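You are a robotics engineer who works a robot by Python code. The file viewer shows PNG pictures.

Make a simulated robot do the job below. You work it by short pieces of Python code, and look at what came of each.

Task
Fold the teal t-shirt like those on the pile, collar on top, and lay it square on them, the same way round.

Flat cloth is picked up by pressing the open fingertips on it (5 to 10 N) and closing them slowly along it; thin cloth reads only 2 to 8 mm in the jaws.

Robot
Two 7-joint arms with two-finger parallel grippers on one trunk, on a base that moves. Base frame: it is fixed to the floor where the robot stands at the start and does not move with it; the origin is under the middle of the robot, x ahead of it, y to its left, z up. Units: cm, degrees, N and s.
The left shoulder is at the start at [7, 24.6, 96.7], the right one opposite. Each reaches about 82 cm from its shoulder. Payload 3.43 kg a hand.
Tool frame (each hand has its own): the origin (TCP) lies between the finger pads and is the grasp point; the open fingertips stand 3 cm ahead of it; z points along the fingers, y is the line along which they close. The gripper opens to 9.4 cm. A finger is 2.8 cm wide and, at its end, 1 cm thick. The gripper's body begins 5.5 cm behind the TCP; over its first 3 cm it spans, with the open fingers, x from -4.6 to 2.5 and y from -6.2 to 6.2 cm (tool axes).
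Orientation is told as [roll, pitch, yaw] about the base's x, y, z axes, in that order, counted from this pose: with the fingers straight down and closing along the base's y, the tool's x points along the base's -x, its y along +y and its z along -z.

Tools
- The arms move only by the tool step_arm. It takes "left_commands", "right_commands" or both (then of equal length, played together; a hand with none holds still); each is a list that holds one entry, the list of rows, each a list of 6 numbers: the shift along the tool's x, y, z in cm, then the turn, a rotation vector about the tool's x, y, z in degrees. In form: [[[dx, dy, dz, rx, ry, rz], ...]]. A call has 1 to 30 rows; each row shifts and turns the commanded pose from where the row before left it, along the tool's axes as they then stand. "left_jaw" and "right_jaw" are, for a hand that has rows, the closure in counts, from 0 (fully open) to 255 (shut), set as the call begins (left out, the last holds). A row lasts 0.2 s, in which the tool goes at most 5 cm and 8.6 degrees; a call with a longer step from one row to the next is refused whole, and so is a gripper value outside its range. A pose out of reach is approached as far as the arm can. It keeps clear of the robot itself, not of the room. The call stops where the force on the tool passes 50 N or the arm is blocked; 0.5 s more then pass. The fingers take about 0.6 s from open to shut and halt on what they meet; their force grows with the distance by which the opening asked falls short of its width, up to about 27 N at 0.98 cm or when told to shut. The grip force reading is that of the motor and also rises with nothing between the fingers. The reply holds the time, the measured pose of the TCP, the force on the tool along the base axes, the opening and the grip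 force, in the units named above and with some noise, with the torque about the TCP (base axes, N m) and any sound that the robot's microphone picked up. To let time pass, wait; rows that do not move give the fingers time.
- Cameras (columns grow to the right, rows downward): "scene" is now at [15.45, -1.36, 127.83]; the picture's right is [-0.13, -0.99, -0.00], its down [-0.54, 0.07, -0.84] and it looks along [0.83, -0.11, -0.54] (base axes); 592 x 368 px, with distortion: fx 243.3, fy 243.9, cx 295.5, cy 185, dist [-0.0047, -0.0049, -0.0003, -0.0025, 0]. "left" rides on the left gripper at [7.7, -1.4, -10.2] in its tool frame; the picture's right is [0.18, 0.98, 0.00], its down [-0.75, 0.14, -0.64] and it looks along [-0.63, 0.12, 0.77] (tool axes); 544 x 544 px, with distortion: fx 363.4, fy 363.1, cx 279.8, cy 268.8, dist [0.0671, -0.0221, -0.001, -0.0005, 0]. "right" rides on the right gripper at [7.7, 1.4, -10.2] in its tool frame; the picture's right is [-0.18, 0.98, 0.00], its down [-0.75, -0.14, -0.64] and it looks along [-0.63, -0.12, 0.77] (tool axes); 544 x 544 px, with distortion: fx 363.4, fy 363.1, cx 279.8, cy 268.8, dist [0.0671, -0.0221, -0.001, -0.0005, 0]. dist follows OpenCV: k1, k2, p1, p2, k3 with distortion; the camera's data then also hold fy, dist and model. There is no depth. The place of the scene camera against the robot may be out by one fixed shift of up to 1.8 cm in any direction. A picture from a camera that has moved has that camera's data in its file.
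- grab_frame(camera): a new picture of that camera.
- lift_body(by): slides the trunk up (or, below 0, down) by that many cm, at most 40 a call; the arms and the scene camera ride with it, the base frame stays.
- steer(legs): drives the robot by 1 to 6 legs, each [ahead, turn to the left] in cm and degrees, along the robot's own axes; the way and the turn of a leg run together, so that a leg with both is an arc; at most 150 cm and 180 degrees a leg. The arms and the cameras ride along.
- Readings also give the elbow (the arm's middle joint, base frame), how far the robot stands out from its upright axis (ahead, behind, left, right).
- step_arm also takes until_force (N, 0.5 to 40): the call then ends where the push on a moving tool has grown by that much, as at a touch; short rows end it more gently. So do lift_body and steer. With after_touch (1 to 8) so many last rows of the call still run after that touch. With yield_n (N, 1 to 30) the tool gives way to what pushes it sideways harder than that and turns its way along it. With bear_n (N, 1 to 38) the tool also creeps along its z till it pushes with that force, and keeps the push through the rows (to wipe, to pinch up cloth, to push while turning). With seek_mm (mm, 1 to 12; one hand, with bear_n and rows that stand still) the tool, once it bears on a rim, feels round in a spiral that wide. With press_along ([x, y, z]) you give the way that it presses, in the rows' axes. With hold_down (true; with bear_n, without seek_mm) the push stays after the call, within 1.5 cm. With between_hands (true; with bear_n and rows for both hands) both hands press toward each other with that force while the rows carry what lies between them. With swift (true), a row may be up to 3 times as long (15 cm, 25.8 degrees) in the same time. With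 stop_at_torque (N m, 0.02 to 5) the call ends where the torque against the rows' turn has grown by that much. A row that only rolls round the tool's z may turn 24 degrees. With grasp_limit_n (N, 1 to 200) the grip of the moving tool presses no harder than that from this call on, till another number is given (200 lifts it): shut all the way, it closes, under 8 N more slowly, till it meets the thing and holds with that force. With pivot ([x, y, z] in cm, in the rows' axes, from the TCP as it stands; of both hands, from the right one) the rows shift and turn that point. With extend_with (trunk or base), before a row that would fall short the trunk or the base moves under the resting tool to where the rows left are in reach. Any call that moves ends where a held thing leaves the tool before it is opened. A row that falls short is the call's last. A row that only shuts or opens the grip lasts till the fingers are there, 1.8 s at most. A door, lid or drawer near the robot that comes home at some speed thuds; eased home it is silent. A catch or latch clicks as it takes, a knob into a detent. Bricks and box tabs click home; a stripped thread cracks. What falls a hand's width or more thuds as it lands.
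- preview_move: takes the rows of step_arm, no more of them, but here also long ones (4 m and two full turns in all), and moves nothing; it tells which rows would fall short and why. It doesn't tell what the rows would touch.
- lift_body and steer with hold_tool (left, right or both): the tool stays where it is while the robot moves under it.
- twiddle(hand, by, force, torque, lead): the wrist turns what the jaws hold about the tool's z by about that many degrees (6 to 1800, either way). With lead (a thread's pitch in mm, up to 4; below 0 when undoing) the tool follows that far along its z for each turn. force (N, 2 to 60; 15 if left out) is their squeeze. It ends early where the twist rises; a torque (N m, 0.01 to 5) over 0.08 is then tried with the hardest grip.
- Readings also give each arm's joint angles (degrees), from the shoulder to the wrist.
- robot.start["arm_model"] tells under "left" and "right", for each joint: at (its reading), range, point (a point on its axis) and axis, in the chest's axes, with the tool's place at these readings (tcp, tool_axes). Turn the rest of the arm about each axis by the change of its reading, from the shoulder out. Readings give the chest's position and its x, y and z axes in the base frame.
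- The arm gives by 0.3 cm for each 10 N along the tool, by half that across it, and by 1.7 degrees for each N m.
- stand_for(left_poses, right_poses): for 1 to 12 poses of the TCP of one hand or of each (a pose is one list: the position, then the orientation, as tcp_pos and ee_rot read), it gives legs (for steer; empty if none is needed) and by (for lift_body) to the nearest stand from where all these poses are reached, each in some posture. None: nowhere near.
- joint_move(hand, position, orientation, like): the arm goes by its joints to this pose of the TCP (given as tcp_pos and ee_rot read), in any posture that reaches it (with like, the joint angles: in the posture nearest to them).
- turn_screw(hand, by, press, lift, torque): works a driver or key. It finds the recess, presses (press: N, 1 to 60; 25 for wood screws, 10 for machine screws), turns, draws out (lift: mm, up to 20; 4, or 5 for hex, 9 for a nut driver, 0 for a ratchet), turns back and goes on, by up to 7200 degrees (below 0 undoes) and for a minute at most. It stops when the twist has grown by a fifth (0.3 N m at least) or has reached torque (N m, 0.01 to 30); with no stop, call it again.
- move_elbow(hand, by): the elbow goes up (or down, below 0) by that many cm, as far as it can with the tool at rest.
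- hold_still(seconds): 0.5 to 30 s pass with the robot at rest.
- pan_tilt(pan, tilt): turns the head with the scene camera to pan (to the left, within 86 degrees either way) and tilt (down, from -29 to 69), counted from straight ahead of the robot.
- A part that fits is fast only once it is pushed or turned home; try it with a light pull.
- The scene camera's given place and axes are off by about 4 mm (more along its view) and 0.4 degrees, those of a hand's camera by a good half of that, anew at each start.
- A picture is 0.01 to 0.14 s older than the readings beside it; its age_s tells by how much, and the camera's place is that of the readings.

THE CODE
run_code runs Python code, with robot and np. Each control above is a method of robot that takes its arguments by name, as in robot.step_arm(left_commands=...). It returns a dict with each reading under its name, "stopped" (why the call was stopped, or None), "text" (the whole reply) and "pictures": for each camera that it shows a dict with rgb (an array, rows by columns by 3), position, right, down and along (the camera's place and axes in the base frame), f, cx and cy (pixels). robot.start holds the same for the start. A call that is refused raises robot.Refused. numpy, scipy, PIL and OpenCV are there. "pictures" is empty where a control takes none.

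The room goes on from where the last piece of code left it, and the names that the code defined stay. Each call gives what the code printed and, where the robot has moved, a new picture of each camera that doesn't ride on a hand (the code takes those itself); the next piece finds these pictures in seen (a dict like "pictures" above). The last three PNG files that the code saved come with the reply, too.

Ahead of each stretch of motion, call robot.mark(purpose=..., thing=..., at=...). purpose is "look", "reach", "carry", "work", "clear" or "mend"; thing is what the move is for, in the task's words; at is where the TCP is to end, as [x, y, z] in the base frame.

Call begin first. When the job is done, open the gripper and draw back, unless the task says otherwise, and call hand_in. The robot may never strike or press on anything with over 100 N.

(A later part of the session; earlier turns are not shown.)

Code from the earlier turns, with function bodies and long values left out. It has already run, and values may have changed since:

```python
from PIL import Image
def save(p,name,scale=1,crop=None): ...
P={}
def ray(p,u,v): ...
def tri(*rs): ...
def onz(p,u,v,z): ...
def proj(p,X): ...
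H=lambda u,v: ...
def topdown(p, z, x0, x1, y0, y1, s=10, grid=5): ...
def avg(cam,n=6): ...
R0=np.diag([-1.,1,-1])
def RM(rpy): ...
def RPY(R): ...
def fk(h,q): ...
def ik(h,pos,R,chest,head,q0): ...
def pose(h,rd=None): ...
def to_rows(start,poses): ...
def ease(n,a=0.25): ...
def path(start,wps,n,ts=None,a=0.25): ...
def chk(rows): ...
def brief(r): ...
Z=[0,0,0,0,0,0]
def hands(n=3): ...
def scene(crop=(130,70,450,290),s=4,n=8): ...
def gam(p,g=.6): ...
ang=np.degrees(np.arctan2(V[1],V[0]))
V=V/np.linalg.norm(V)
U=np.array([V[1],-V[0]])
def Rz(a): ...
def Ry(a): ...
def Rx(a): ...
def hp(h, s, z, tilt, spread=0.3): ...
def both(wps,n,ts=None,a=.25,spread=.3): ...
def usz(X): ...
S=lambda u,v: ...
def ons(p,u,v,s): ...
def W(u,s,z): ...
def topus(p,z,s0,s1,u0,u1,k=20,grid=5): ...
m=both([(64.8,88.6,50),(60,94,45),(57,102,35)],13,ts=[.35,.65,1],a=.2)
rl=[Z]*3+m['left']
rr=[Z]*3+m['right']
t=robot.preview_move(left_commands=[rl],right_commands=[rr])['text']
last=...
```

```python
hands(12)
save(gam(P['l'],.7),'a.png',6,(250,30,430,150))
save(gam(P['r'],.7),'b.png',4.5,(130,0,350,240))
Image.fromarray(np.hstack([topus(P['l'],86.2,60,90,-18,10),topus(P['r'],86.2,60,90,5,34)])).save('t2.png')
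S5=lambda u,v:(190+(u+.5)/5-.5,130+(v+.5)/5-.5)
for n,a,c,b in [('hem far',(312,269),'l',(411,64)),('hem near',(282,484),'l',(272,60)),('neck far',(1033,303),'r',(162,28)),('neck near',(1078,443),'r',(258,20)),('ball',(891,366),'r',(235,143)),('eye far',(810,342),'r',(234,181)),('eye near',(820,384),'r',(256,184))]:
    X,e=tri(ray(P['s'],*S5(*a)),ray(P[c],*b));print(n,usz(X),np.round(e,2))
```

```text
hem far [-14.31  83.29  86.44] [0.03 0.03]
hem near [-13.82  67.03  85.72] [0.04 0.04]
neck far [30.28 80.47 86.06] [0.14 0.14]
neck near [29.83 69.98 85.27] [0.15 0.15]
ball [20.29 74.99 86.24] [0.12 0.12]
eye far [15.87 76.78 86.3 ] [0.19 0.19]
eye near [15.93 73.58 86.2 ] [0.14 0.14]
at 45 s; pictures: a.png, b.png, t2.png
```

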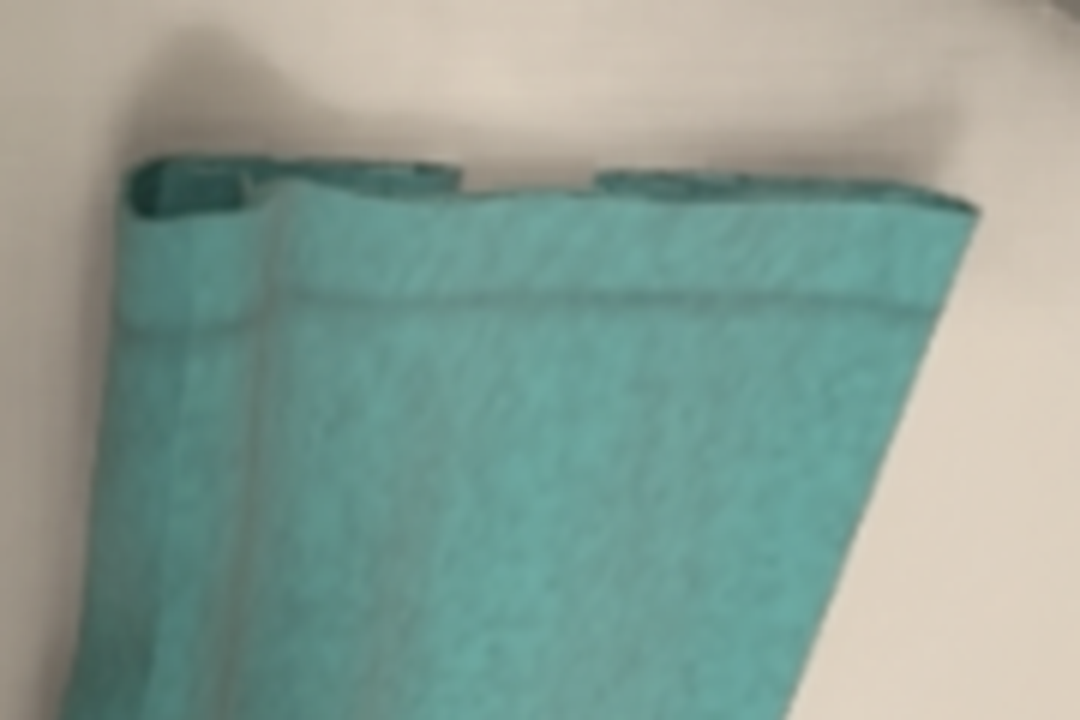

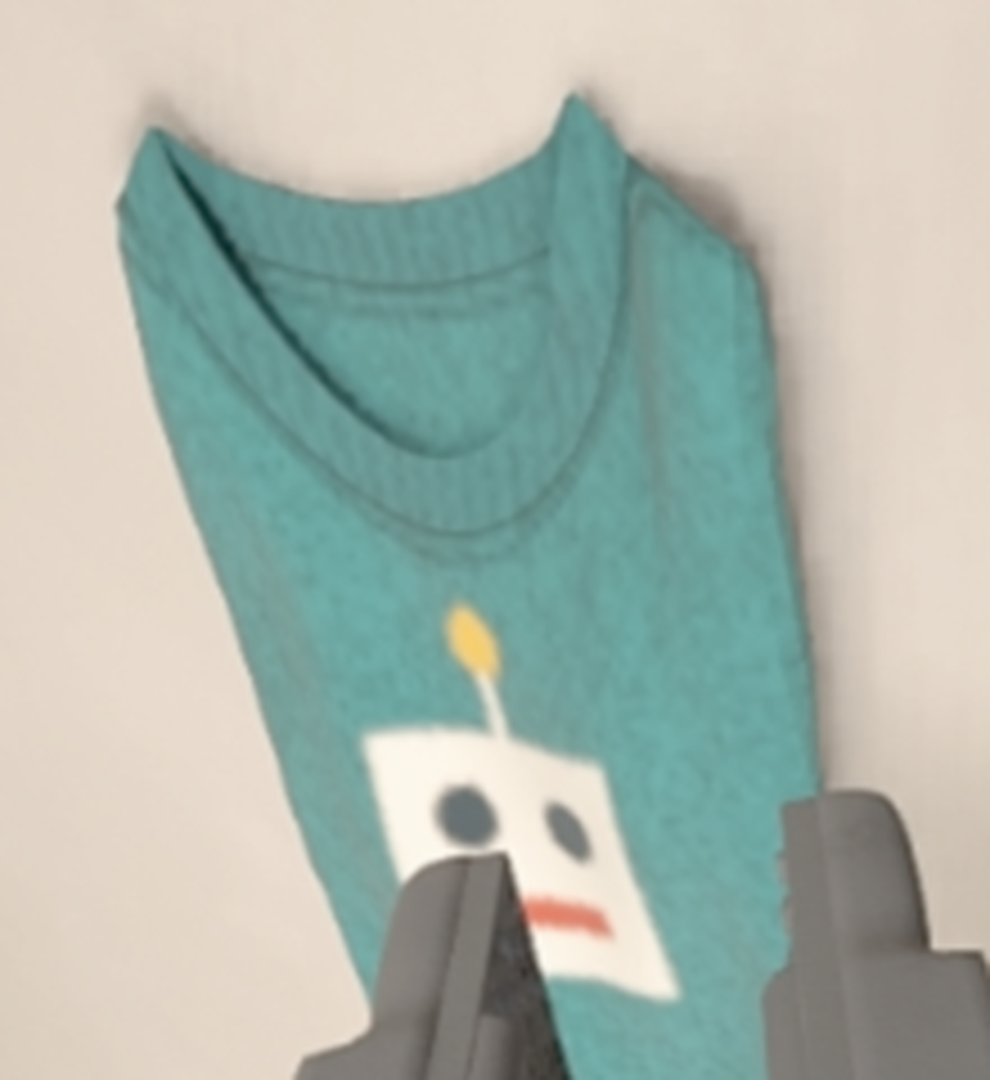

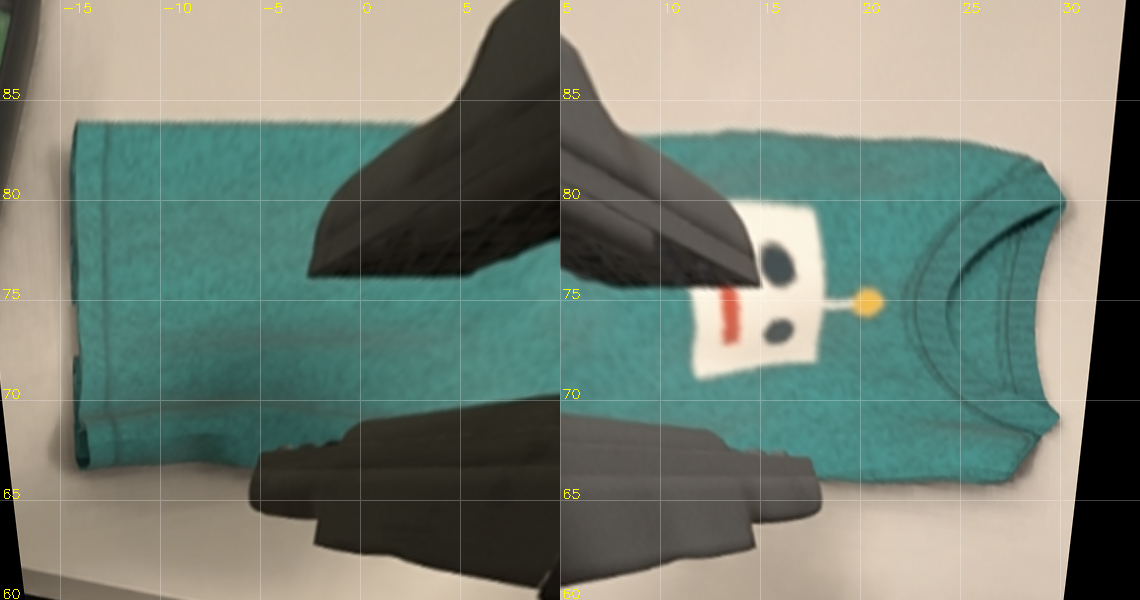

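```python
pc=7.2*U+75.1*V;print(pc)
Rp=RM([0,0,ang])
q=np.array(last['right_joint angles']);ch=np.array(last['chest position'])
q1,e=ik('right',np.r_[pc,88.6],Rp,ch,-5.8,q);print(q1,e)
pa=-12.0;PD=np.array([np.cos(np.radians(pa)),np.sin(np.radians(pa))]);PN=np.array([-PD[1],PD[0]])
pnear=np.array([100.2,17.6])
def pp(d,z,tilt,lat=0,yaw=0):
    R=Rz(pa+yaw)@Ry(-tilt)@Rz(90)@R0
    T=np.r_[pnear+d*PD+lat*PN,z]
    return T-3*R[:,2],R
for C,hd in [((14,24),79),((14,24),65),((23,48),50)]:
    qq=q1.copy()
    for w in [(-15,116,40),(5,113,60),(19,108,70),(20.5,105,72),(12,98,55),(4.3,90.5,40)]:
        qq,e=ik('right',*pp(*w),np.r_[C,107.7],hd,qq);print(C,hd,w,qq.round(0),round(e,2))
# bin and cabinet map
F1,F2=P['floor'],P['floor2']
save(gam(F2),'a.png',6,(195,180,355,325))
Image.fromarray(topdown(gam(P['b']),80,20,130,30,130,8,10)).save('t.png')
```

```text
[ 73.97 -14.82]
[  95.18    9.83   78.55   49.97  -47.13 -102.92   71.38] 0.0007511626867653326
(14, 24) 79 (-15, 116, 40) [  98.  129.  133.  110.  -46. -164.   31.] 0.0
(14, 24) 79 (5, 113, 60) [  95.  127.  116.   85. -111.  -89.  -23.] 0.0
(14, 24) 79 (19, 108, 70) [  89.  109.  109.   44. -127.  -47.  -40.] 0.0
(14, 24) 79 (20.5, 105, 72) [  89.  107.  101.   37. -129.  -37.  -38.] 0.0
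(14, 24) 79 (12, 98, 55) [  89.  123.   95.   67. -112.  -60.  -26.] 0.0
(14, 24) 79 (4.3, 90.5, 40) [ 88. 130.  90.  81. -99. -70. -20.] 0.0
(14, 24) 65 (-15, 116, 40) [  91.  108.  134.  109.  -44. -164.   41.] 0.0
(14, 24) 65 (5, 113, 60) [  83.  108.  121.   86. -110.  -90.  -13.] 0.0
(14, 24) 65 (19, 108, 70) [  80.   90.  118.   46. -132.  -52.  -31.] 0.0
(14, 24) 65 (20.5, 105, 72) [  77.   88.  115.   40. -136.  -44.  -28.] 0.0
(14, 24) 65 (12, 98, 55) [  74.  103.  106.   68. -113.  -63.  -17.] 0.0
(14, 24) 65 (4.3, 90.5, 40) [ 72. 110. 100.  81. -97. -70. -11.] 0.0
(23, 48) 50 (-15, 116, 40) [ 112.  121.  128.  116.  -37. -164.   19.] 0.0
(23, 48) 50 (5, 113, 60) [ 111.  117.  107.   95. -104.  -88.  -35.] 0.0
(23, 48) 50 (19, 108, 70) [ 106.  103.   94.   63. -120.  -48.  -47.] 0.0
(23, 48) 50 (20.5, 105, 72) [ 104.  102.   89.   60. -123.  -38.  -44.] 0.0
(23, 48) 50 (12, 98, 55) [ 101.  114.   90.   80. -109.  -59.  -38.] 0.0
(23, 48) 50 (4.3, 90.5, 40) [ 97. 122.  87.  92. -98. -70. -33.] 0.0
at 45 s; pictures: a.png, t.png
```

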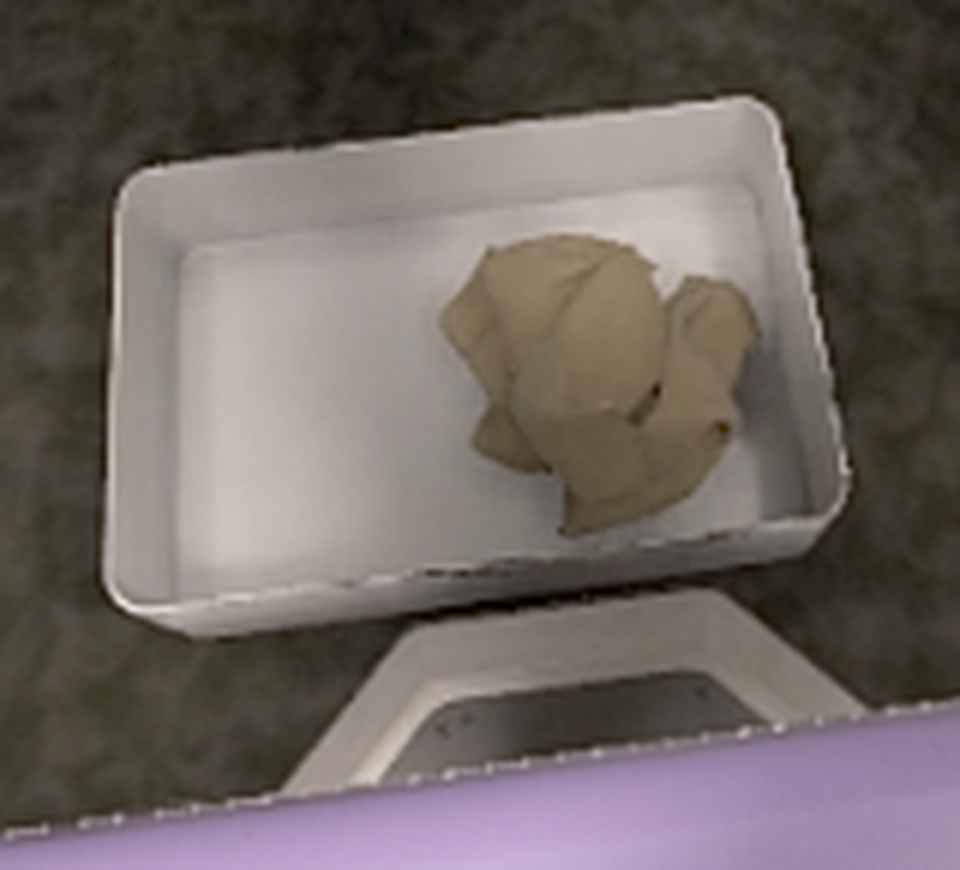

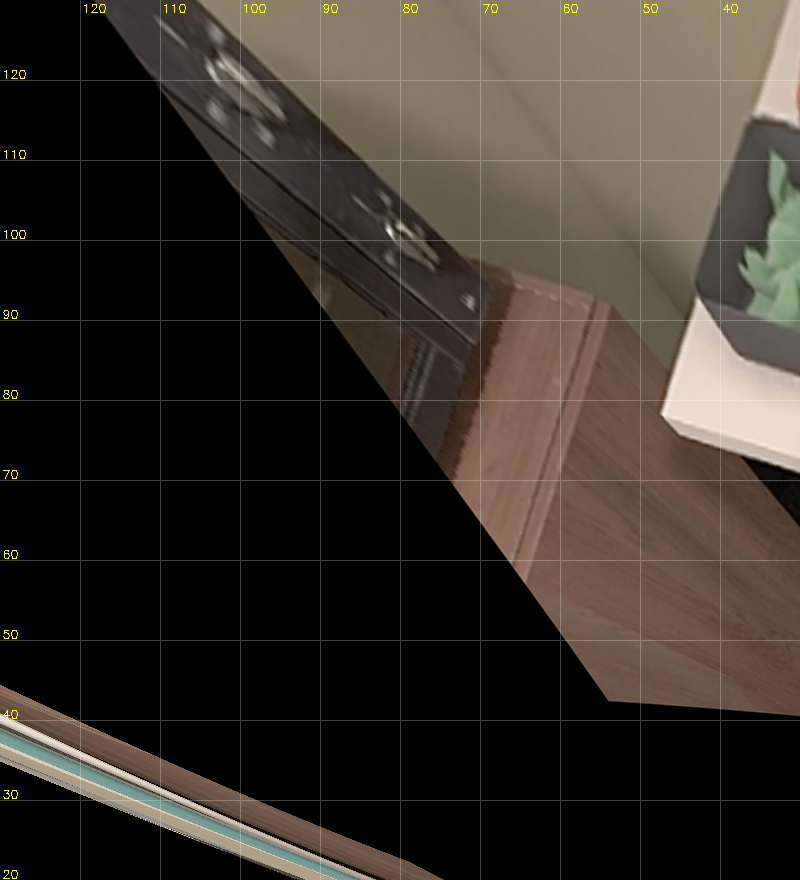

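```python
Rp=Rz(ang)@Rx(0)@R0
rr=to_rows(pose('right'),path(pose('right'),[(np.r_[pc+[-6,-4],100],Rz(ang+28)@Ry(-10)@R0),(np.r_[pc,93],Rp)],17,ts=[.68,1]))
print(chk(rr))
t=robot.preview_move(right_commands=[rr+[[0,0,4.5,0,0,0]]])['text'];print(t)
if t.startswith('every'):
    robot.mark(purpose='reach',thing='teal t-shirt',at=[float(pc[0]),float(pc[1]),88.6])
    last=robot.step_arm(right_commands=[rr],right_jaw=0)
    brief(last)
    hands();scene((190,130,450,290),5)
    Image.fromarray(topus(P['r'],86.0,60,90,-10,25,28)).save('t.png')
```

```text
(np.float64(2.48), np.float64(7.88))
every row is in reach
t 48.7 stopped: None
left [56.15, 6.52, 104.36] [35.2, -0.1, -95.8] F [0.3, -0.4, -0.1] w 2.28 g 0.1 q [138.2, 45.6, 68.2, 131.4, -65.2, -88.9, 20.4]
right [73.97, -14.84, 92.92] [0.1, 0.3, -6.0] F [0.3, -0.6, 0.3] w 9.36 g 0.1 q [101.7, 8.8, 73.7, 48.8, -38.2, -105.4, 71.4]
at 49 s; pictures: scene, h.png, s.png, t.png
```

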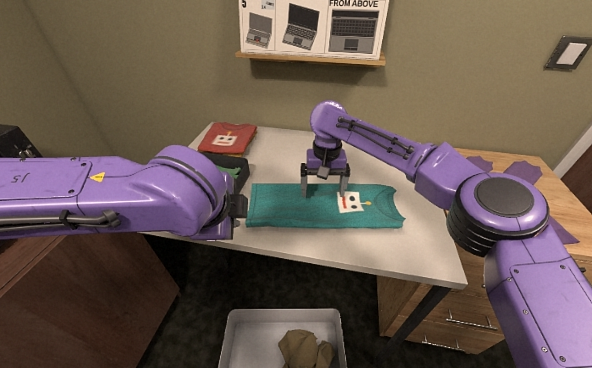

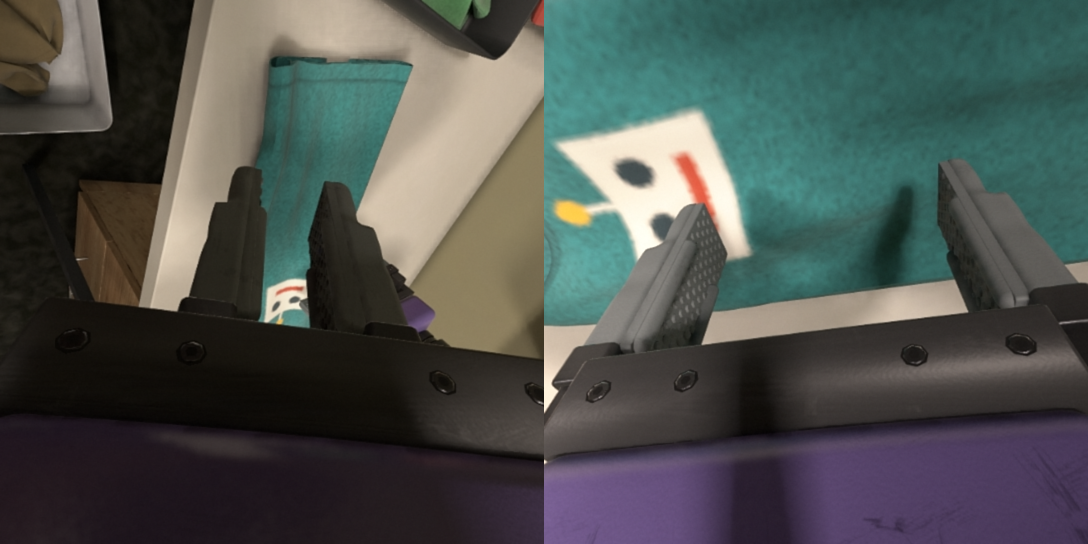

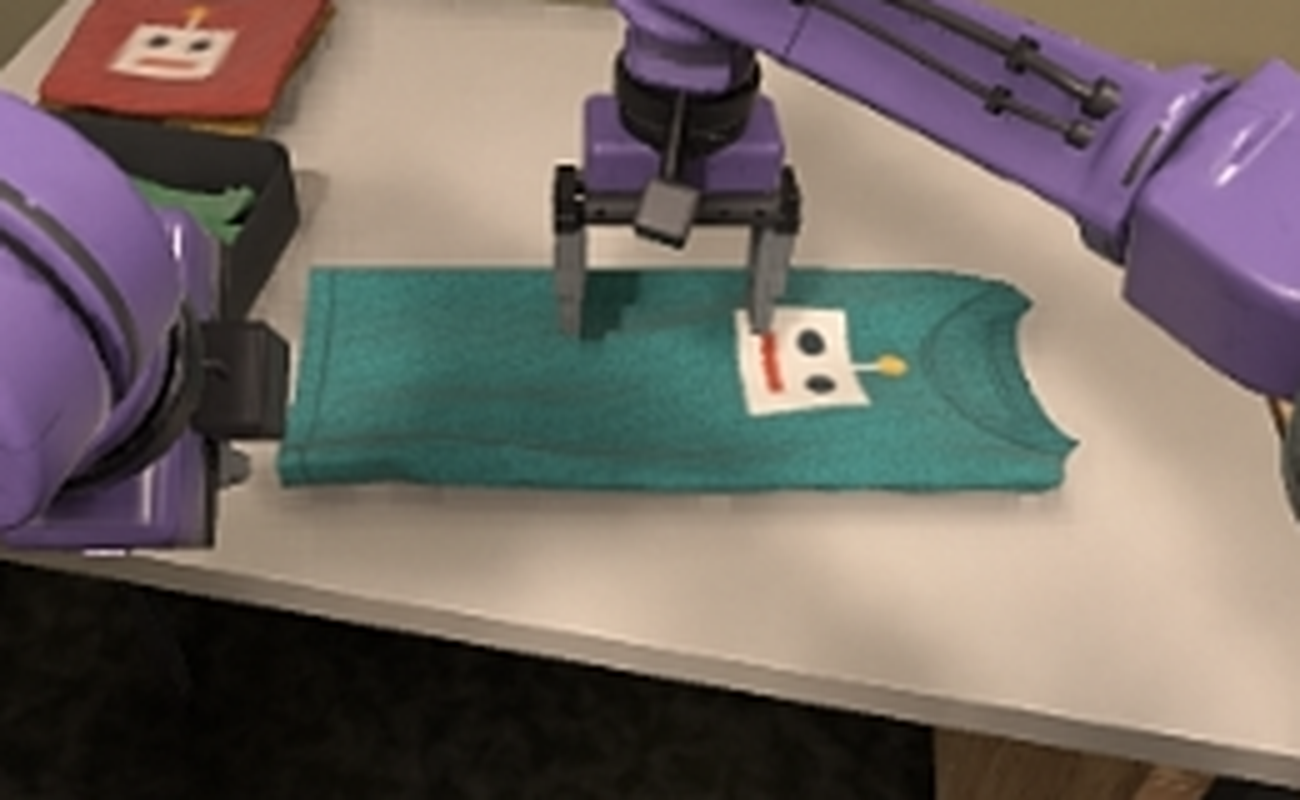

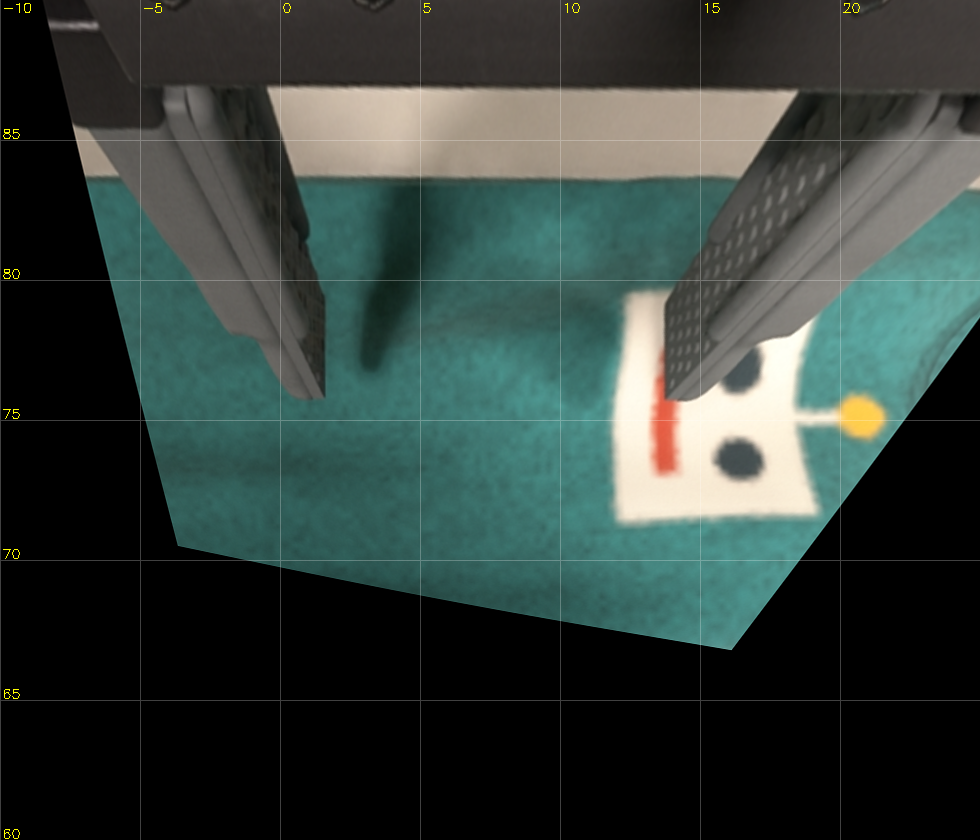

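```python
Rp=Rz(ang)@Rx(-1.5)@R0
T=np.r_[pc,86.6]
rr=to_rows(pose('right'),path(pose('right'),[(T-3*Rp[:,2],Rp)],4))
tq0=np.array(last['right_torque']);f0=np.array(last['right_ft_force'])
last=robot.step_arm(right_commands=[rr+[Z]*8],bear_n=8) if False else robot.step_arm(right_commands=[rr])
print(last['right_tcp_pos'],last['right_ft_force'],last['right_torque'],tq0)
tq0=np.array(last['right_torque'])
last=robot.step_arm(right_commands=[[Z]*10],bear_n=8)
brief(last);print(last['right_torque'],last.get('right_mean force'))
hands()
```

```text
[74.0, -14.71, 89.58] [1.1, -1.2, 1.0] [0.16, 0.14, 0.0] [0.08 0.03 0.  ]
t 52.1 stopped: None
left [56.03, 6.54, 104.4] [35.3, -0.1, -95.8] F [0.2, -0.5, -0.4] w 2.28 g 0.1 q [138.2, 45.6, 68.2, 131.4, -65.2, -88.9, 20.4]
right [74.0, -14.75, 88.46] [-1.4, -0.4, -5.8] F [2.2, -1.2, 7.8] w 9.35 g 0.1 q [97.6, 8.2, 72.7, 49.2, -43.9, -100.5, 70.0]
[0.13, 0.17, -0.01] [1.34, -0.83, 3.62]
at 52 s; pictures: scene, h.png
```

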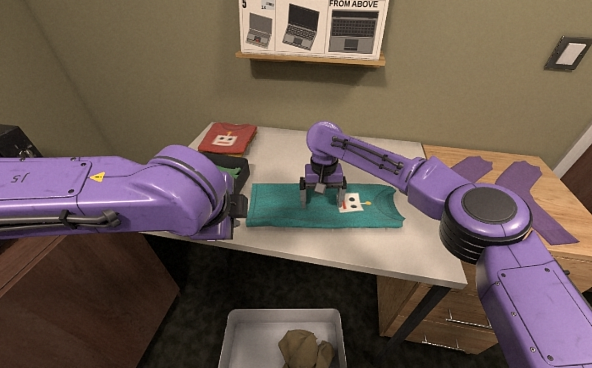

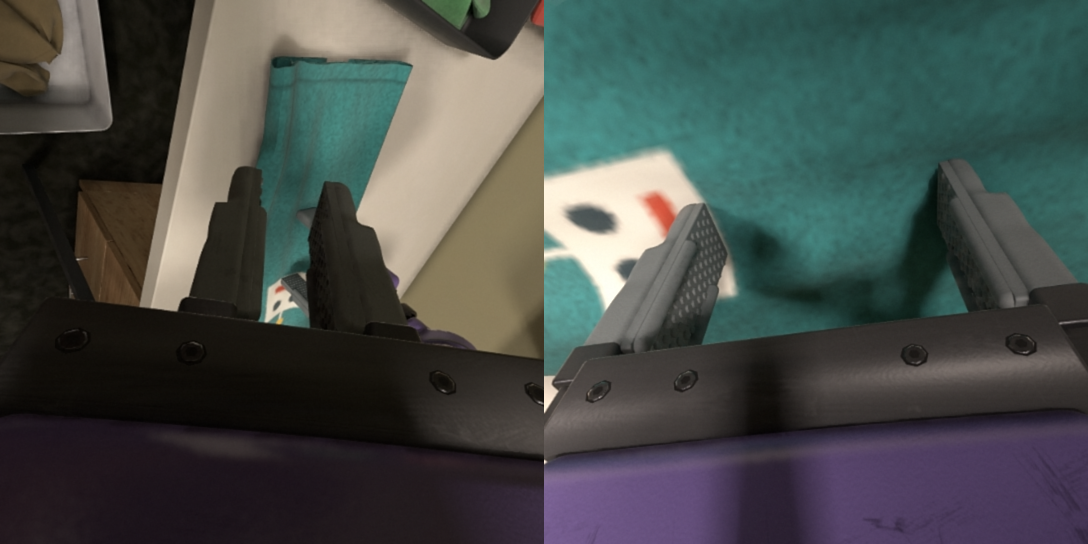

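```python
robot.mark(purpose='work',thing='teal t-shirt',at=[74.0,-14.75,88.5])
last=robot.step_arm(right_commands=[[Z]*10],bear_n=8,right_jaw=255,grasp_limit_n=7.5)
brief(last)
hands();scene((190,130,450,290),5)
```

```text
t 59.5 stopped: None
left [56.03, 6.52, 104.41] [35.3, -0.1, -95.8] F [0.2, -0.2, -0.6] w 2.28 g 0.1 q [138.3, 45.6, 68.2, 131.4, -65.1, -88.9, 20.4]
right [73.98, -14.8, 88.47] [-1.8, -0.3, -5.8] F [0.4, -2.6, 7.8] w 1.08 g 5.8 q [98.0, 7.9, 71.8, 49.0, -43.2, -100.5, 69.9]
at 60 s; pictures: scene, h.png, s.png
```

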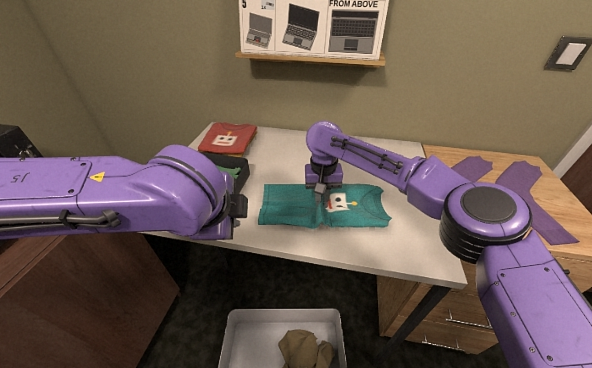

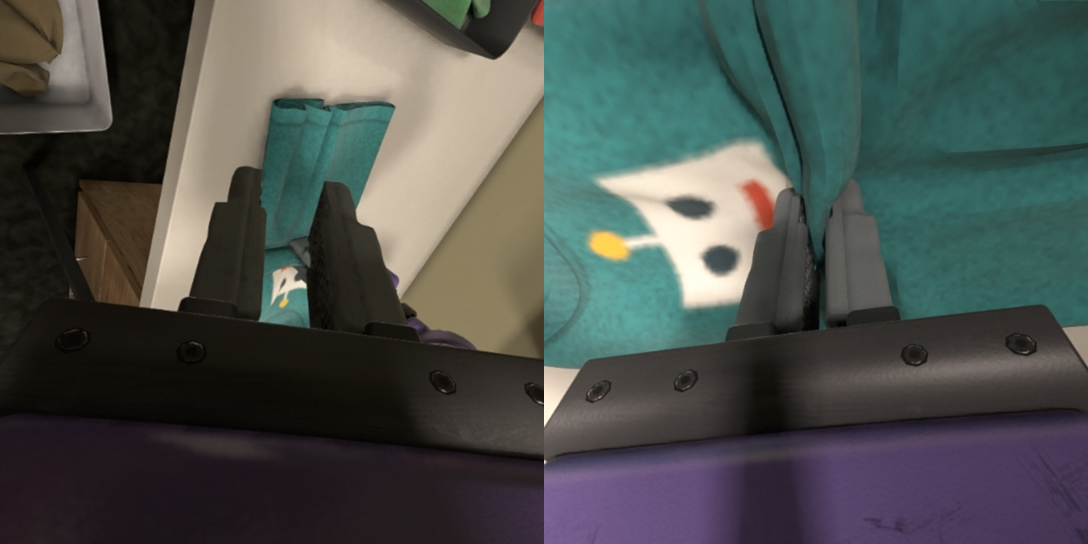

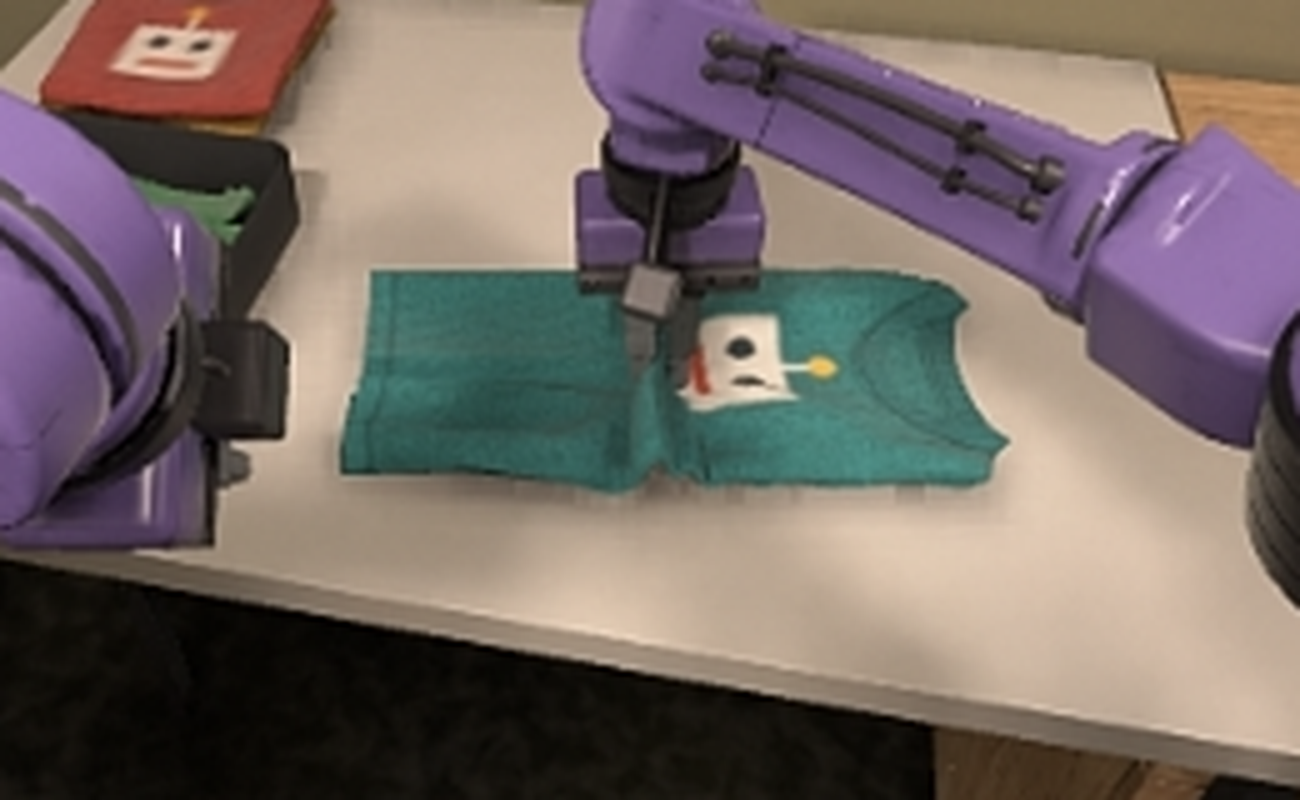

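```python
Rp=Rz(ang)@R0
rr=to_rows(pose('right'),path(pose('right'),[(np.r_[pc+[-1,0],99],Rp)],10))
robot.mark(purpose='work',thing='teal t-shirt',at=[73.0,-14.8,99])
last=robot.step_arm(right_commands=[rr],right_jaw=255,grasp_limit_n=25)
brief(last)
hands();scene((190,110,450,270),5)
```

```text
t 61.9 stopped: None
left [56.14, 6.53, 104.36] [35.2, -0.1, -95.8] F [0.1, -0.1, -0.6] w 2.28 g 0.1 q [138.2, 45.6, 68.2, 131.4, -65.2, -88.9, 20.4]
right [72.99, -14.77, 98.63] [0.1, 0.0, -5.8] F [0.9, -0.3, -0.4] w 0.86 g 19.2 q [107.6, 9.8, 74.1, 50.8, -32.3, -111.3, 75.1]
at 62 s; pictures: scene, h.png, s.png
```

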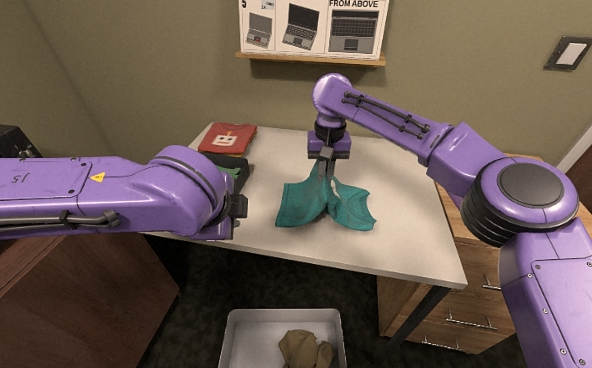

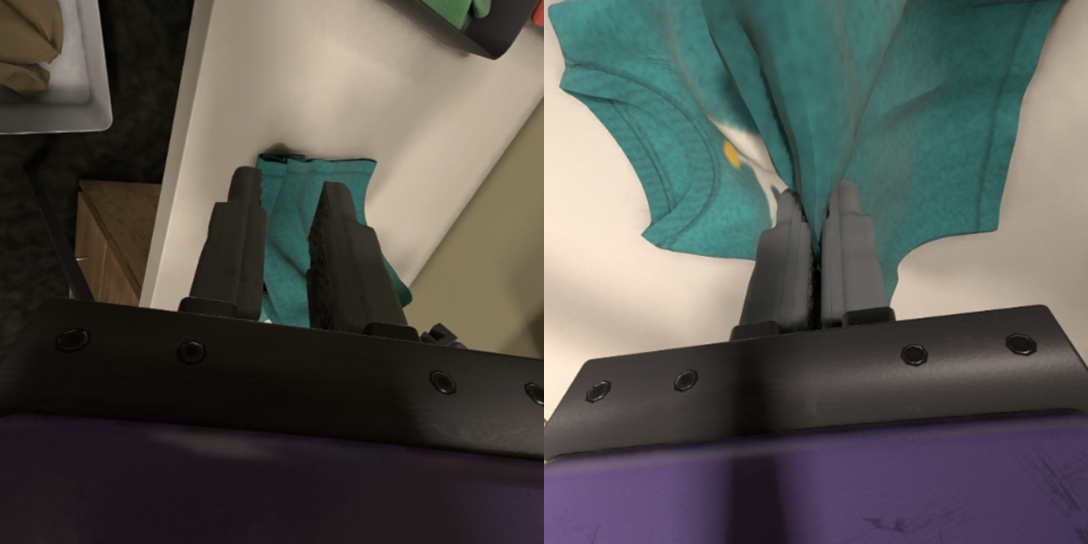

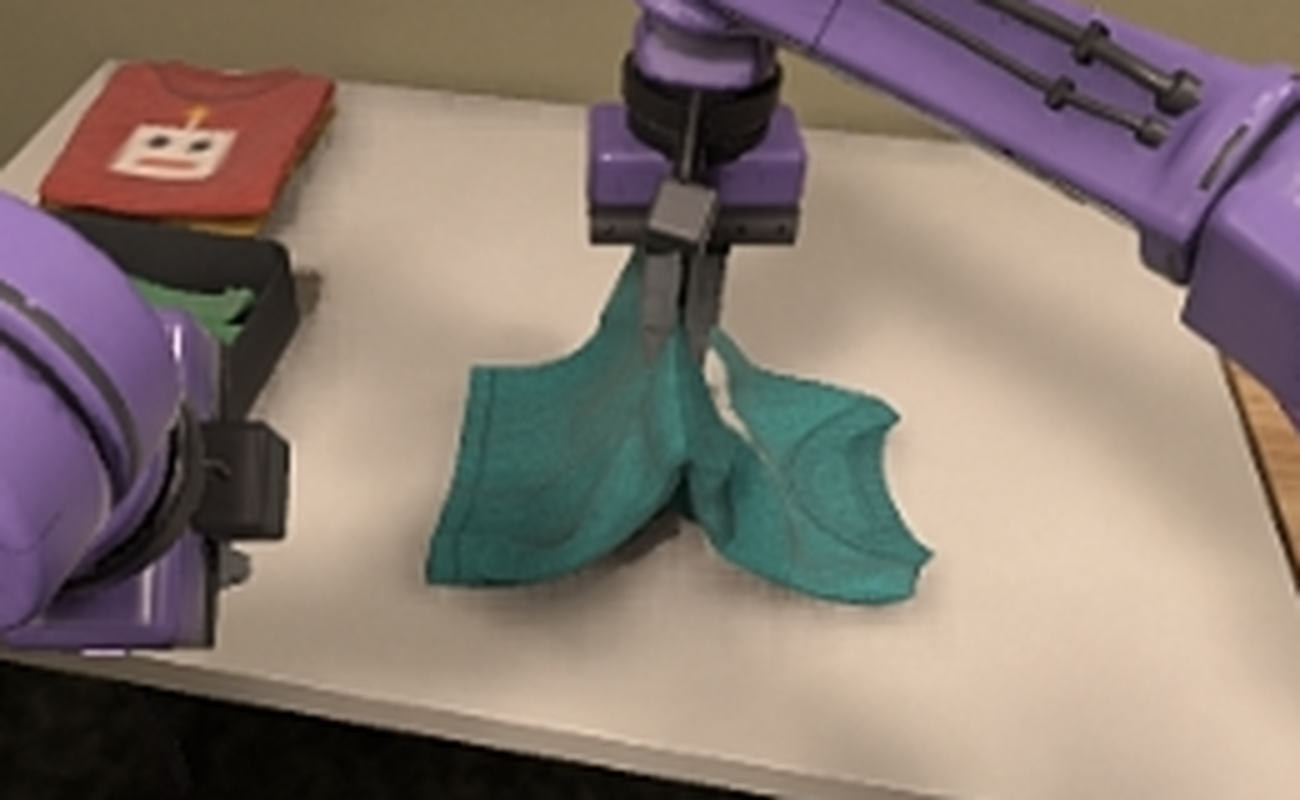

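```python
Rt=Rz(ang+84)@R0
rr=to_rows(pose('right'),path(pose('right'),[(np.r_[72,-14.8,108.5],Rp),(np.r_[70.5,-15.5,113],Rz(ang+30)@R0),(np.r_[69,-17,114],Rt)],26,ts=[.38,.62,1],a=.18))
print(chk(rr))
t=robot.preview_move(right_commands=[rr])['text'];print(t)
if t.startswith('every'):
    robot.mark(purpose='carry',thing='teal t-shirt',at=[69,-17,114])
    last=robot.step_arm(right_commands=[rr])
    brief(last)
    hands();scene((220,80,460,280),5)
```

```text
(np.float64(1.27), np.float64(6.66))
every row is in reach
t 67.9 stopped: None
left [56.14, 6.53, 104.34] [35.2, -0.1, -95.8] F [0.3, 0.0, -0.6] w 2.28 g 0.1 q [138.2, 45.6, 68.2, 131.4, -65.2, -88.9, 20.5]
right [69.13, -17.1, 114.0] [0.2, -0.1, 78.2] F [-0.4, 0.2, -0.6] w 0.81 g 17.7 q [117.0, 11.8, 87.4, 47.2, -16.3, -142.1, 9.7]
at 69 s; pictures: scene, h.png, s.png
```

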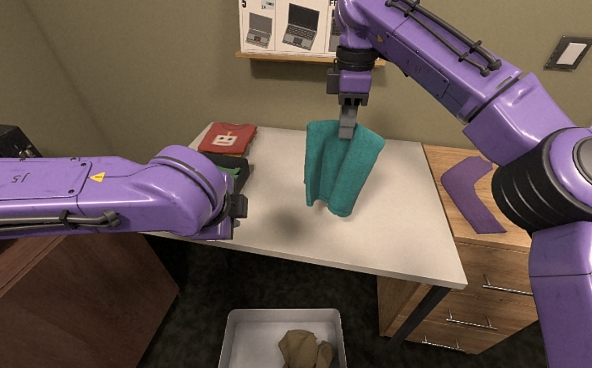

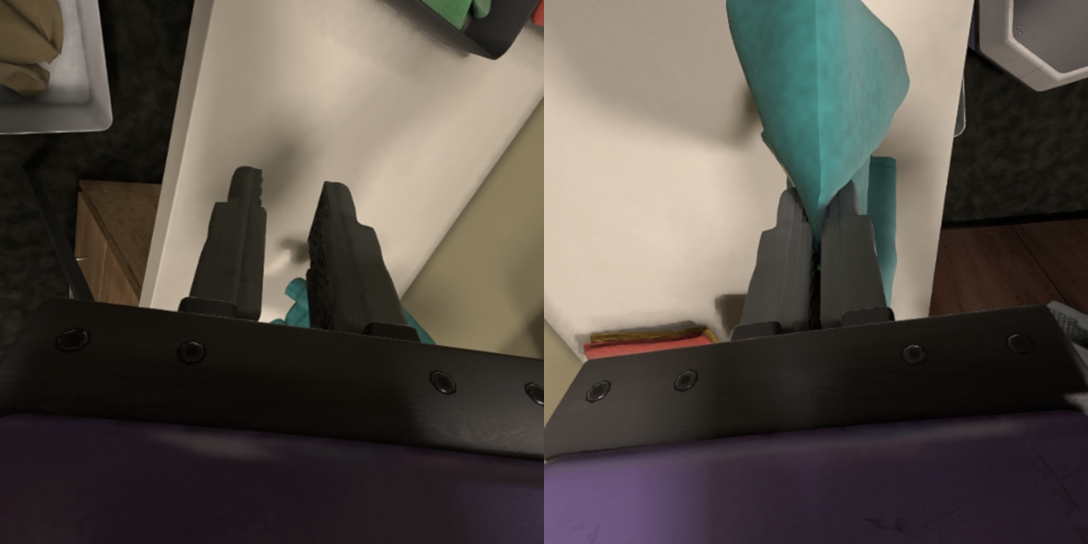

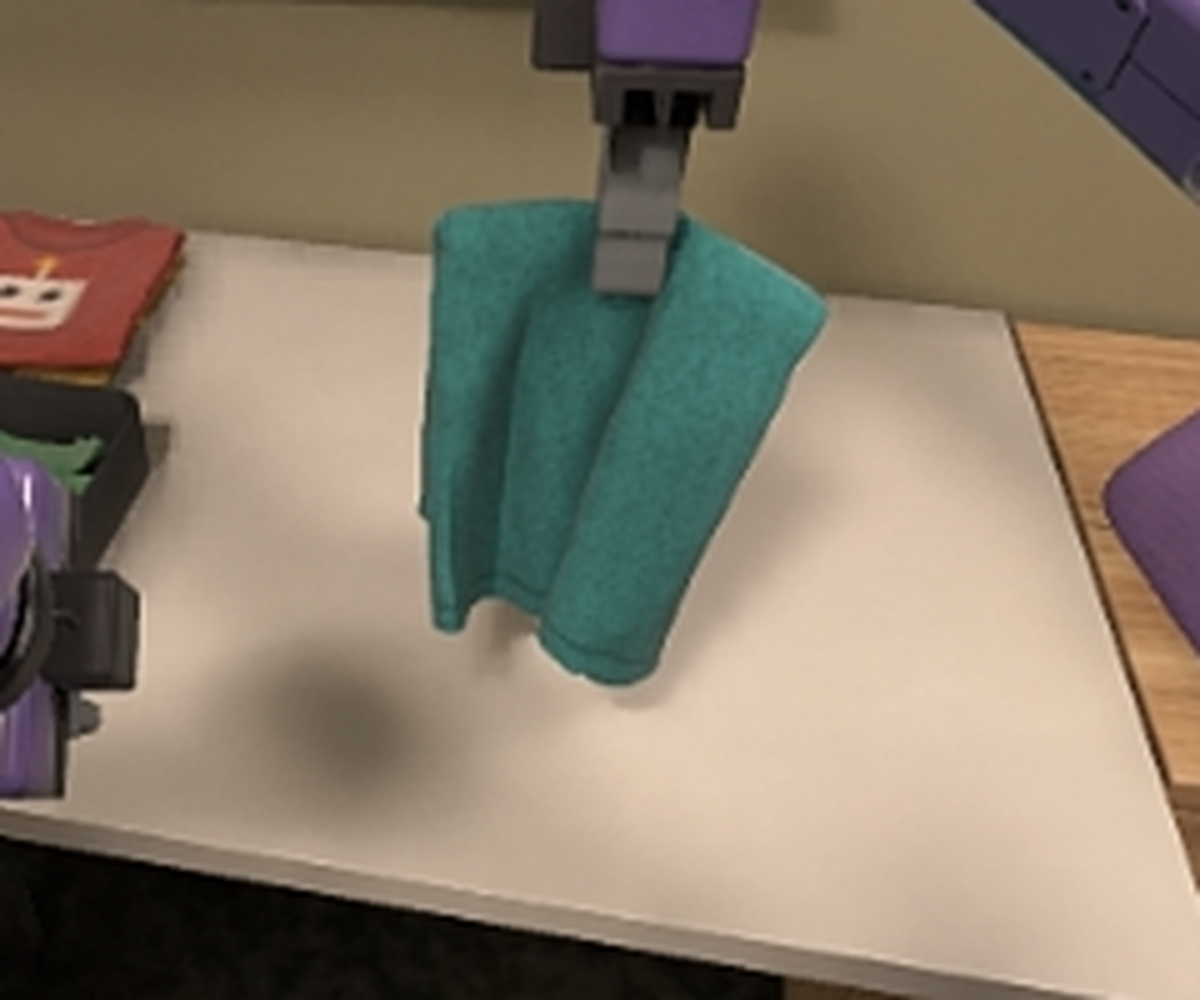

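```python
ta=-17.0;TD=np.array([np.cos(np.radians(ta)),np.sin(np.radians(ta))]);TN=np.array([-TD[1],TD[0]])
E=np.array([55.7,-14.0])
def tp(d,z,tilt,lat=0,roll=0,h='right',yaw=0):
    R=Rz(ta+yaw)@Ry(-tilt)@Rx(roll)@Rz(90 if h=='right' else -90)@R0
    T=np.r_[E+d*TD+lat*TN,z]
    return T-3*R[:,2],R
rr=to_rows(pose('right'),path(pose('right'),[tp(24,108,70)],16))
print(chk(rr))
t=robot.preview_move(right_commands=[rr])['text'];print(t)
if t.startswith('every'):
    robot.mark(purpose='work',thing='teal t-shirt',at=list(map(float,tp(24,108,70)[0])))
    last=robot.step_arm(right_commands=[rr])
    brief(last)
    hands();scene((220,80,460,280),5)
```

```text
(np.float64(0.75), np.float64(5.86))
every row is in reach
t 72.3 stopped: None
left [56.13, 6.51, 104.36] [35.2, -0.1, -95.8] F [0.3, 0.3, -0.5] w 2.28 g 0.0 q [138.2, 45.6, 68.2, 131.5, -65.3, -88.9, 20.5]
right [75.87, -20.2, 109.04] [-69.8, 0.0, 73.2] F [-0.5, 0.3, 0.4] w 0.76 g 16.6 q [105.4, 34.5, 84.5, 99.7, -118.6, -92.0, 21.3]
at 74 s; pictures: scene, h.png, s.png
```

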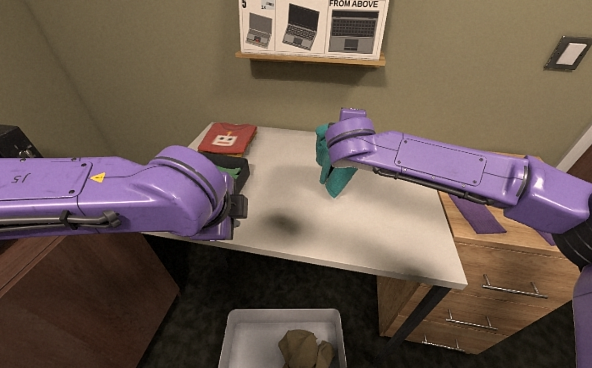

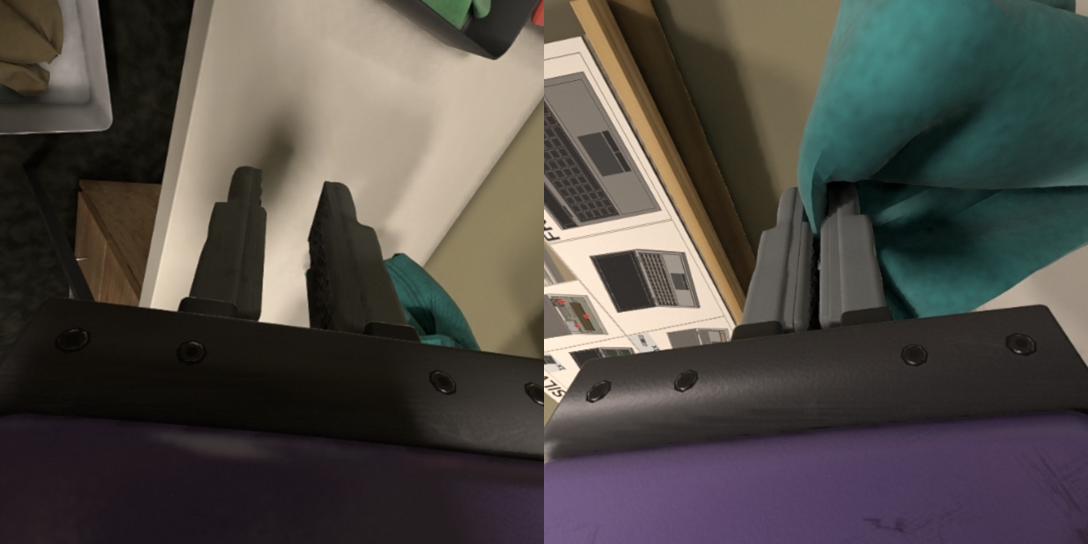

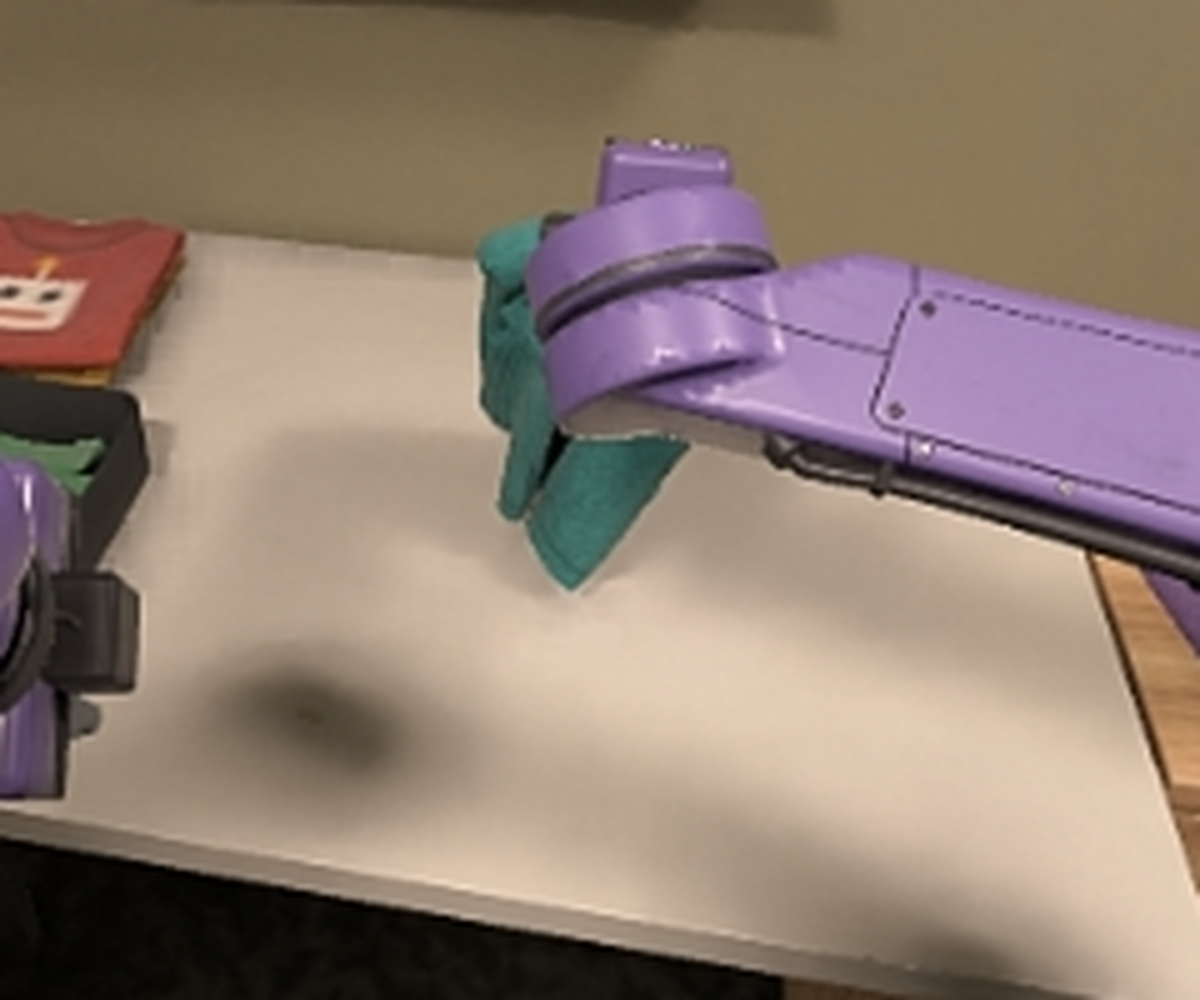

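```python
Rl=Rz(-5.8)@Rz(-90)@R0
n=16
rr=to_rows(pose('right'),path(pose('right'),[tp(22,108.5,14,roll=-8)],n))
rl=to_rows(pose('left'),path(pose('left'),[(np.array([44,17,97.]),Rz(-5.8)@Ry(-8)@Rz(-90)@R0)],n))
print(chk(rr),chk(rl))
t=robot.preview_move(left_commands=[rl],right_commands=[rr])['text'];print(t)
if t.startswith('every'):
    robot.mark(purpose='mend',thing='teal t-shirt',at=list(map(float,tp(22,108.5,14,roll=-8)[0])))
    last=robot.step_arm(left_commands=[rl],right_commands=[rr])
    brief(last);print(last['left_elbow'],last['stands out'])
    hands();scene((220,80,460,280),5)
```

```text
(np.float64(0.2), np.float64(4.7)) (np.float64(1.47), np.float64(2.27))
left hand would fall short: row 11, 12, 13, 14 (row 11: joint 4 at its end (1 is at the shoulder); short by 0.9 cm and 1.0 degrees; the last pose is in reach with the trunk moved by -10.0 cm; with extend_with the robot looks for a place from which the rows are in reach)
at 74 s; pictures: scene
```

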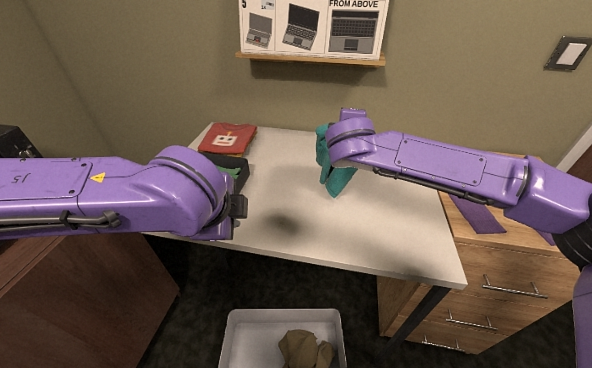

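```python
rl=to_rows(pose('left'),path(pose('left'),[(np.array([50,17,92.]),Rl)],n))
t=robot.preview_move(left_commands=[rl],right_commands=[rr])['text'];print(t)
if t.startswith('every'):
    robot.mark(purpose='mend',thing='teal t-shirt',at=list(map(float,tp(22,108.5,14,roll=-8)[0])))
    last=robot.step_arm(left_commands=[rl],right_commands=[rr])
    brief(last);print(last['left_elbow'],last['stands out'])
    hands();scene((220,80,460,280),5)
```

```text
every row is in reach
t 77.1 stopped: None
left [49.95, 17.07, 91.99] [0.2, 0.1, -95.7] F [0.2, -0.4, 0.2] w 2.28 g 0.1 q [130.8, 64.5, 54.6, 134.6, -47.5, -96.4, 3.0]
right [76.19, -19.77, 111.38] [-14.5, 7.7, 70.9] F [0.0, -0.6, -0.5] w 0.75 g 16.0 q [111.3, 3.3, 91.1, 33.5, -48.9, -129.9, -3.1]
[35.6, 47.0, 115.9] [70.0, 27.0, 57.0, 31.0]
at 78 s; pictures: scene, h.png, s.png
```

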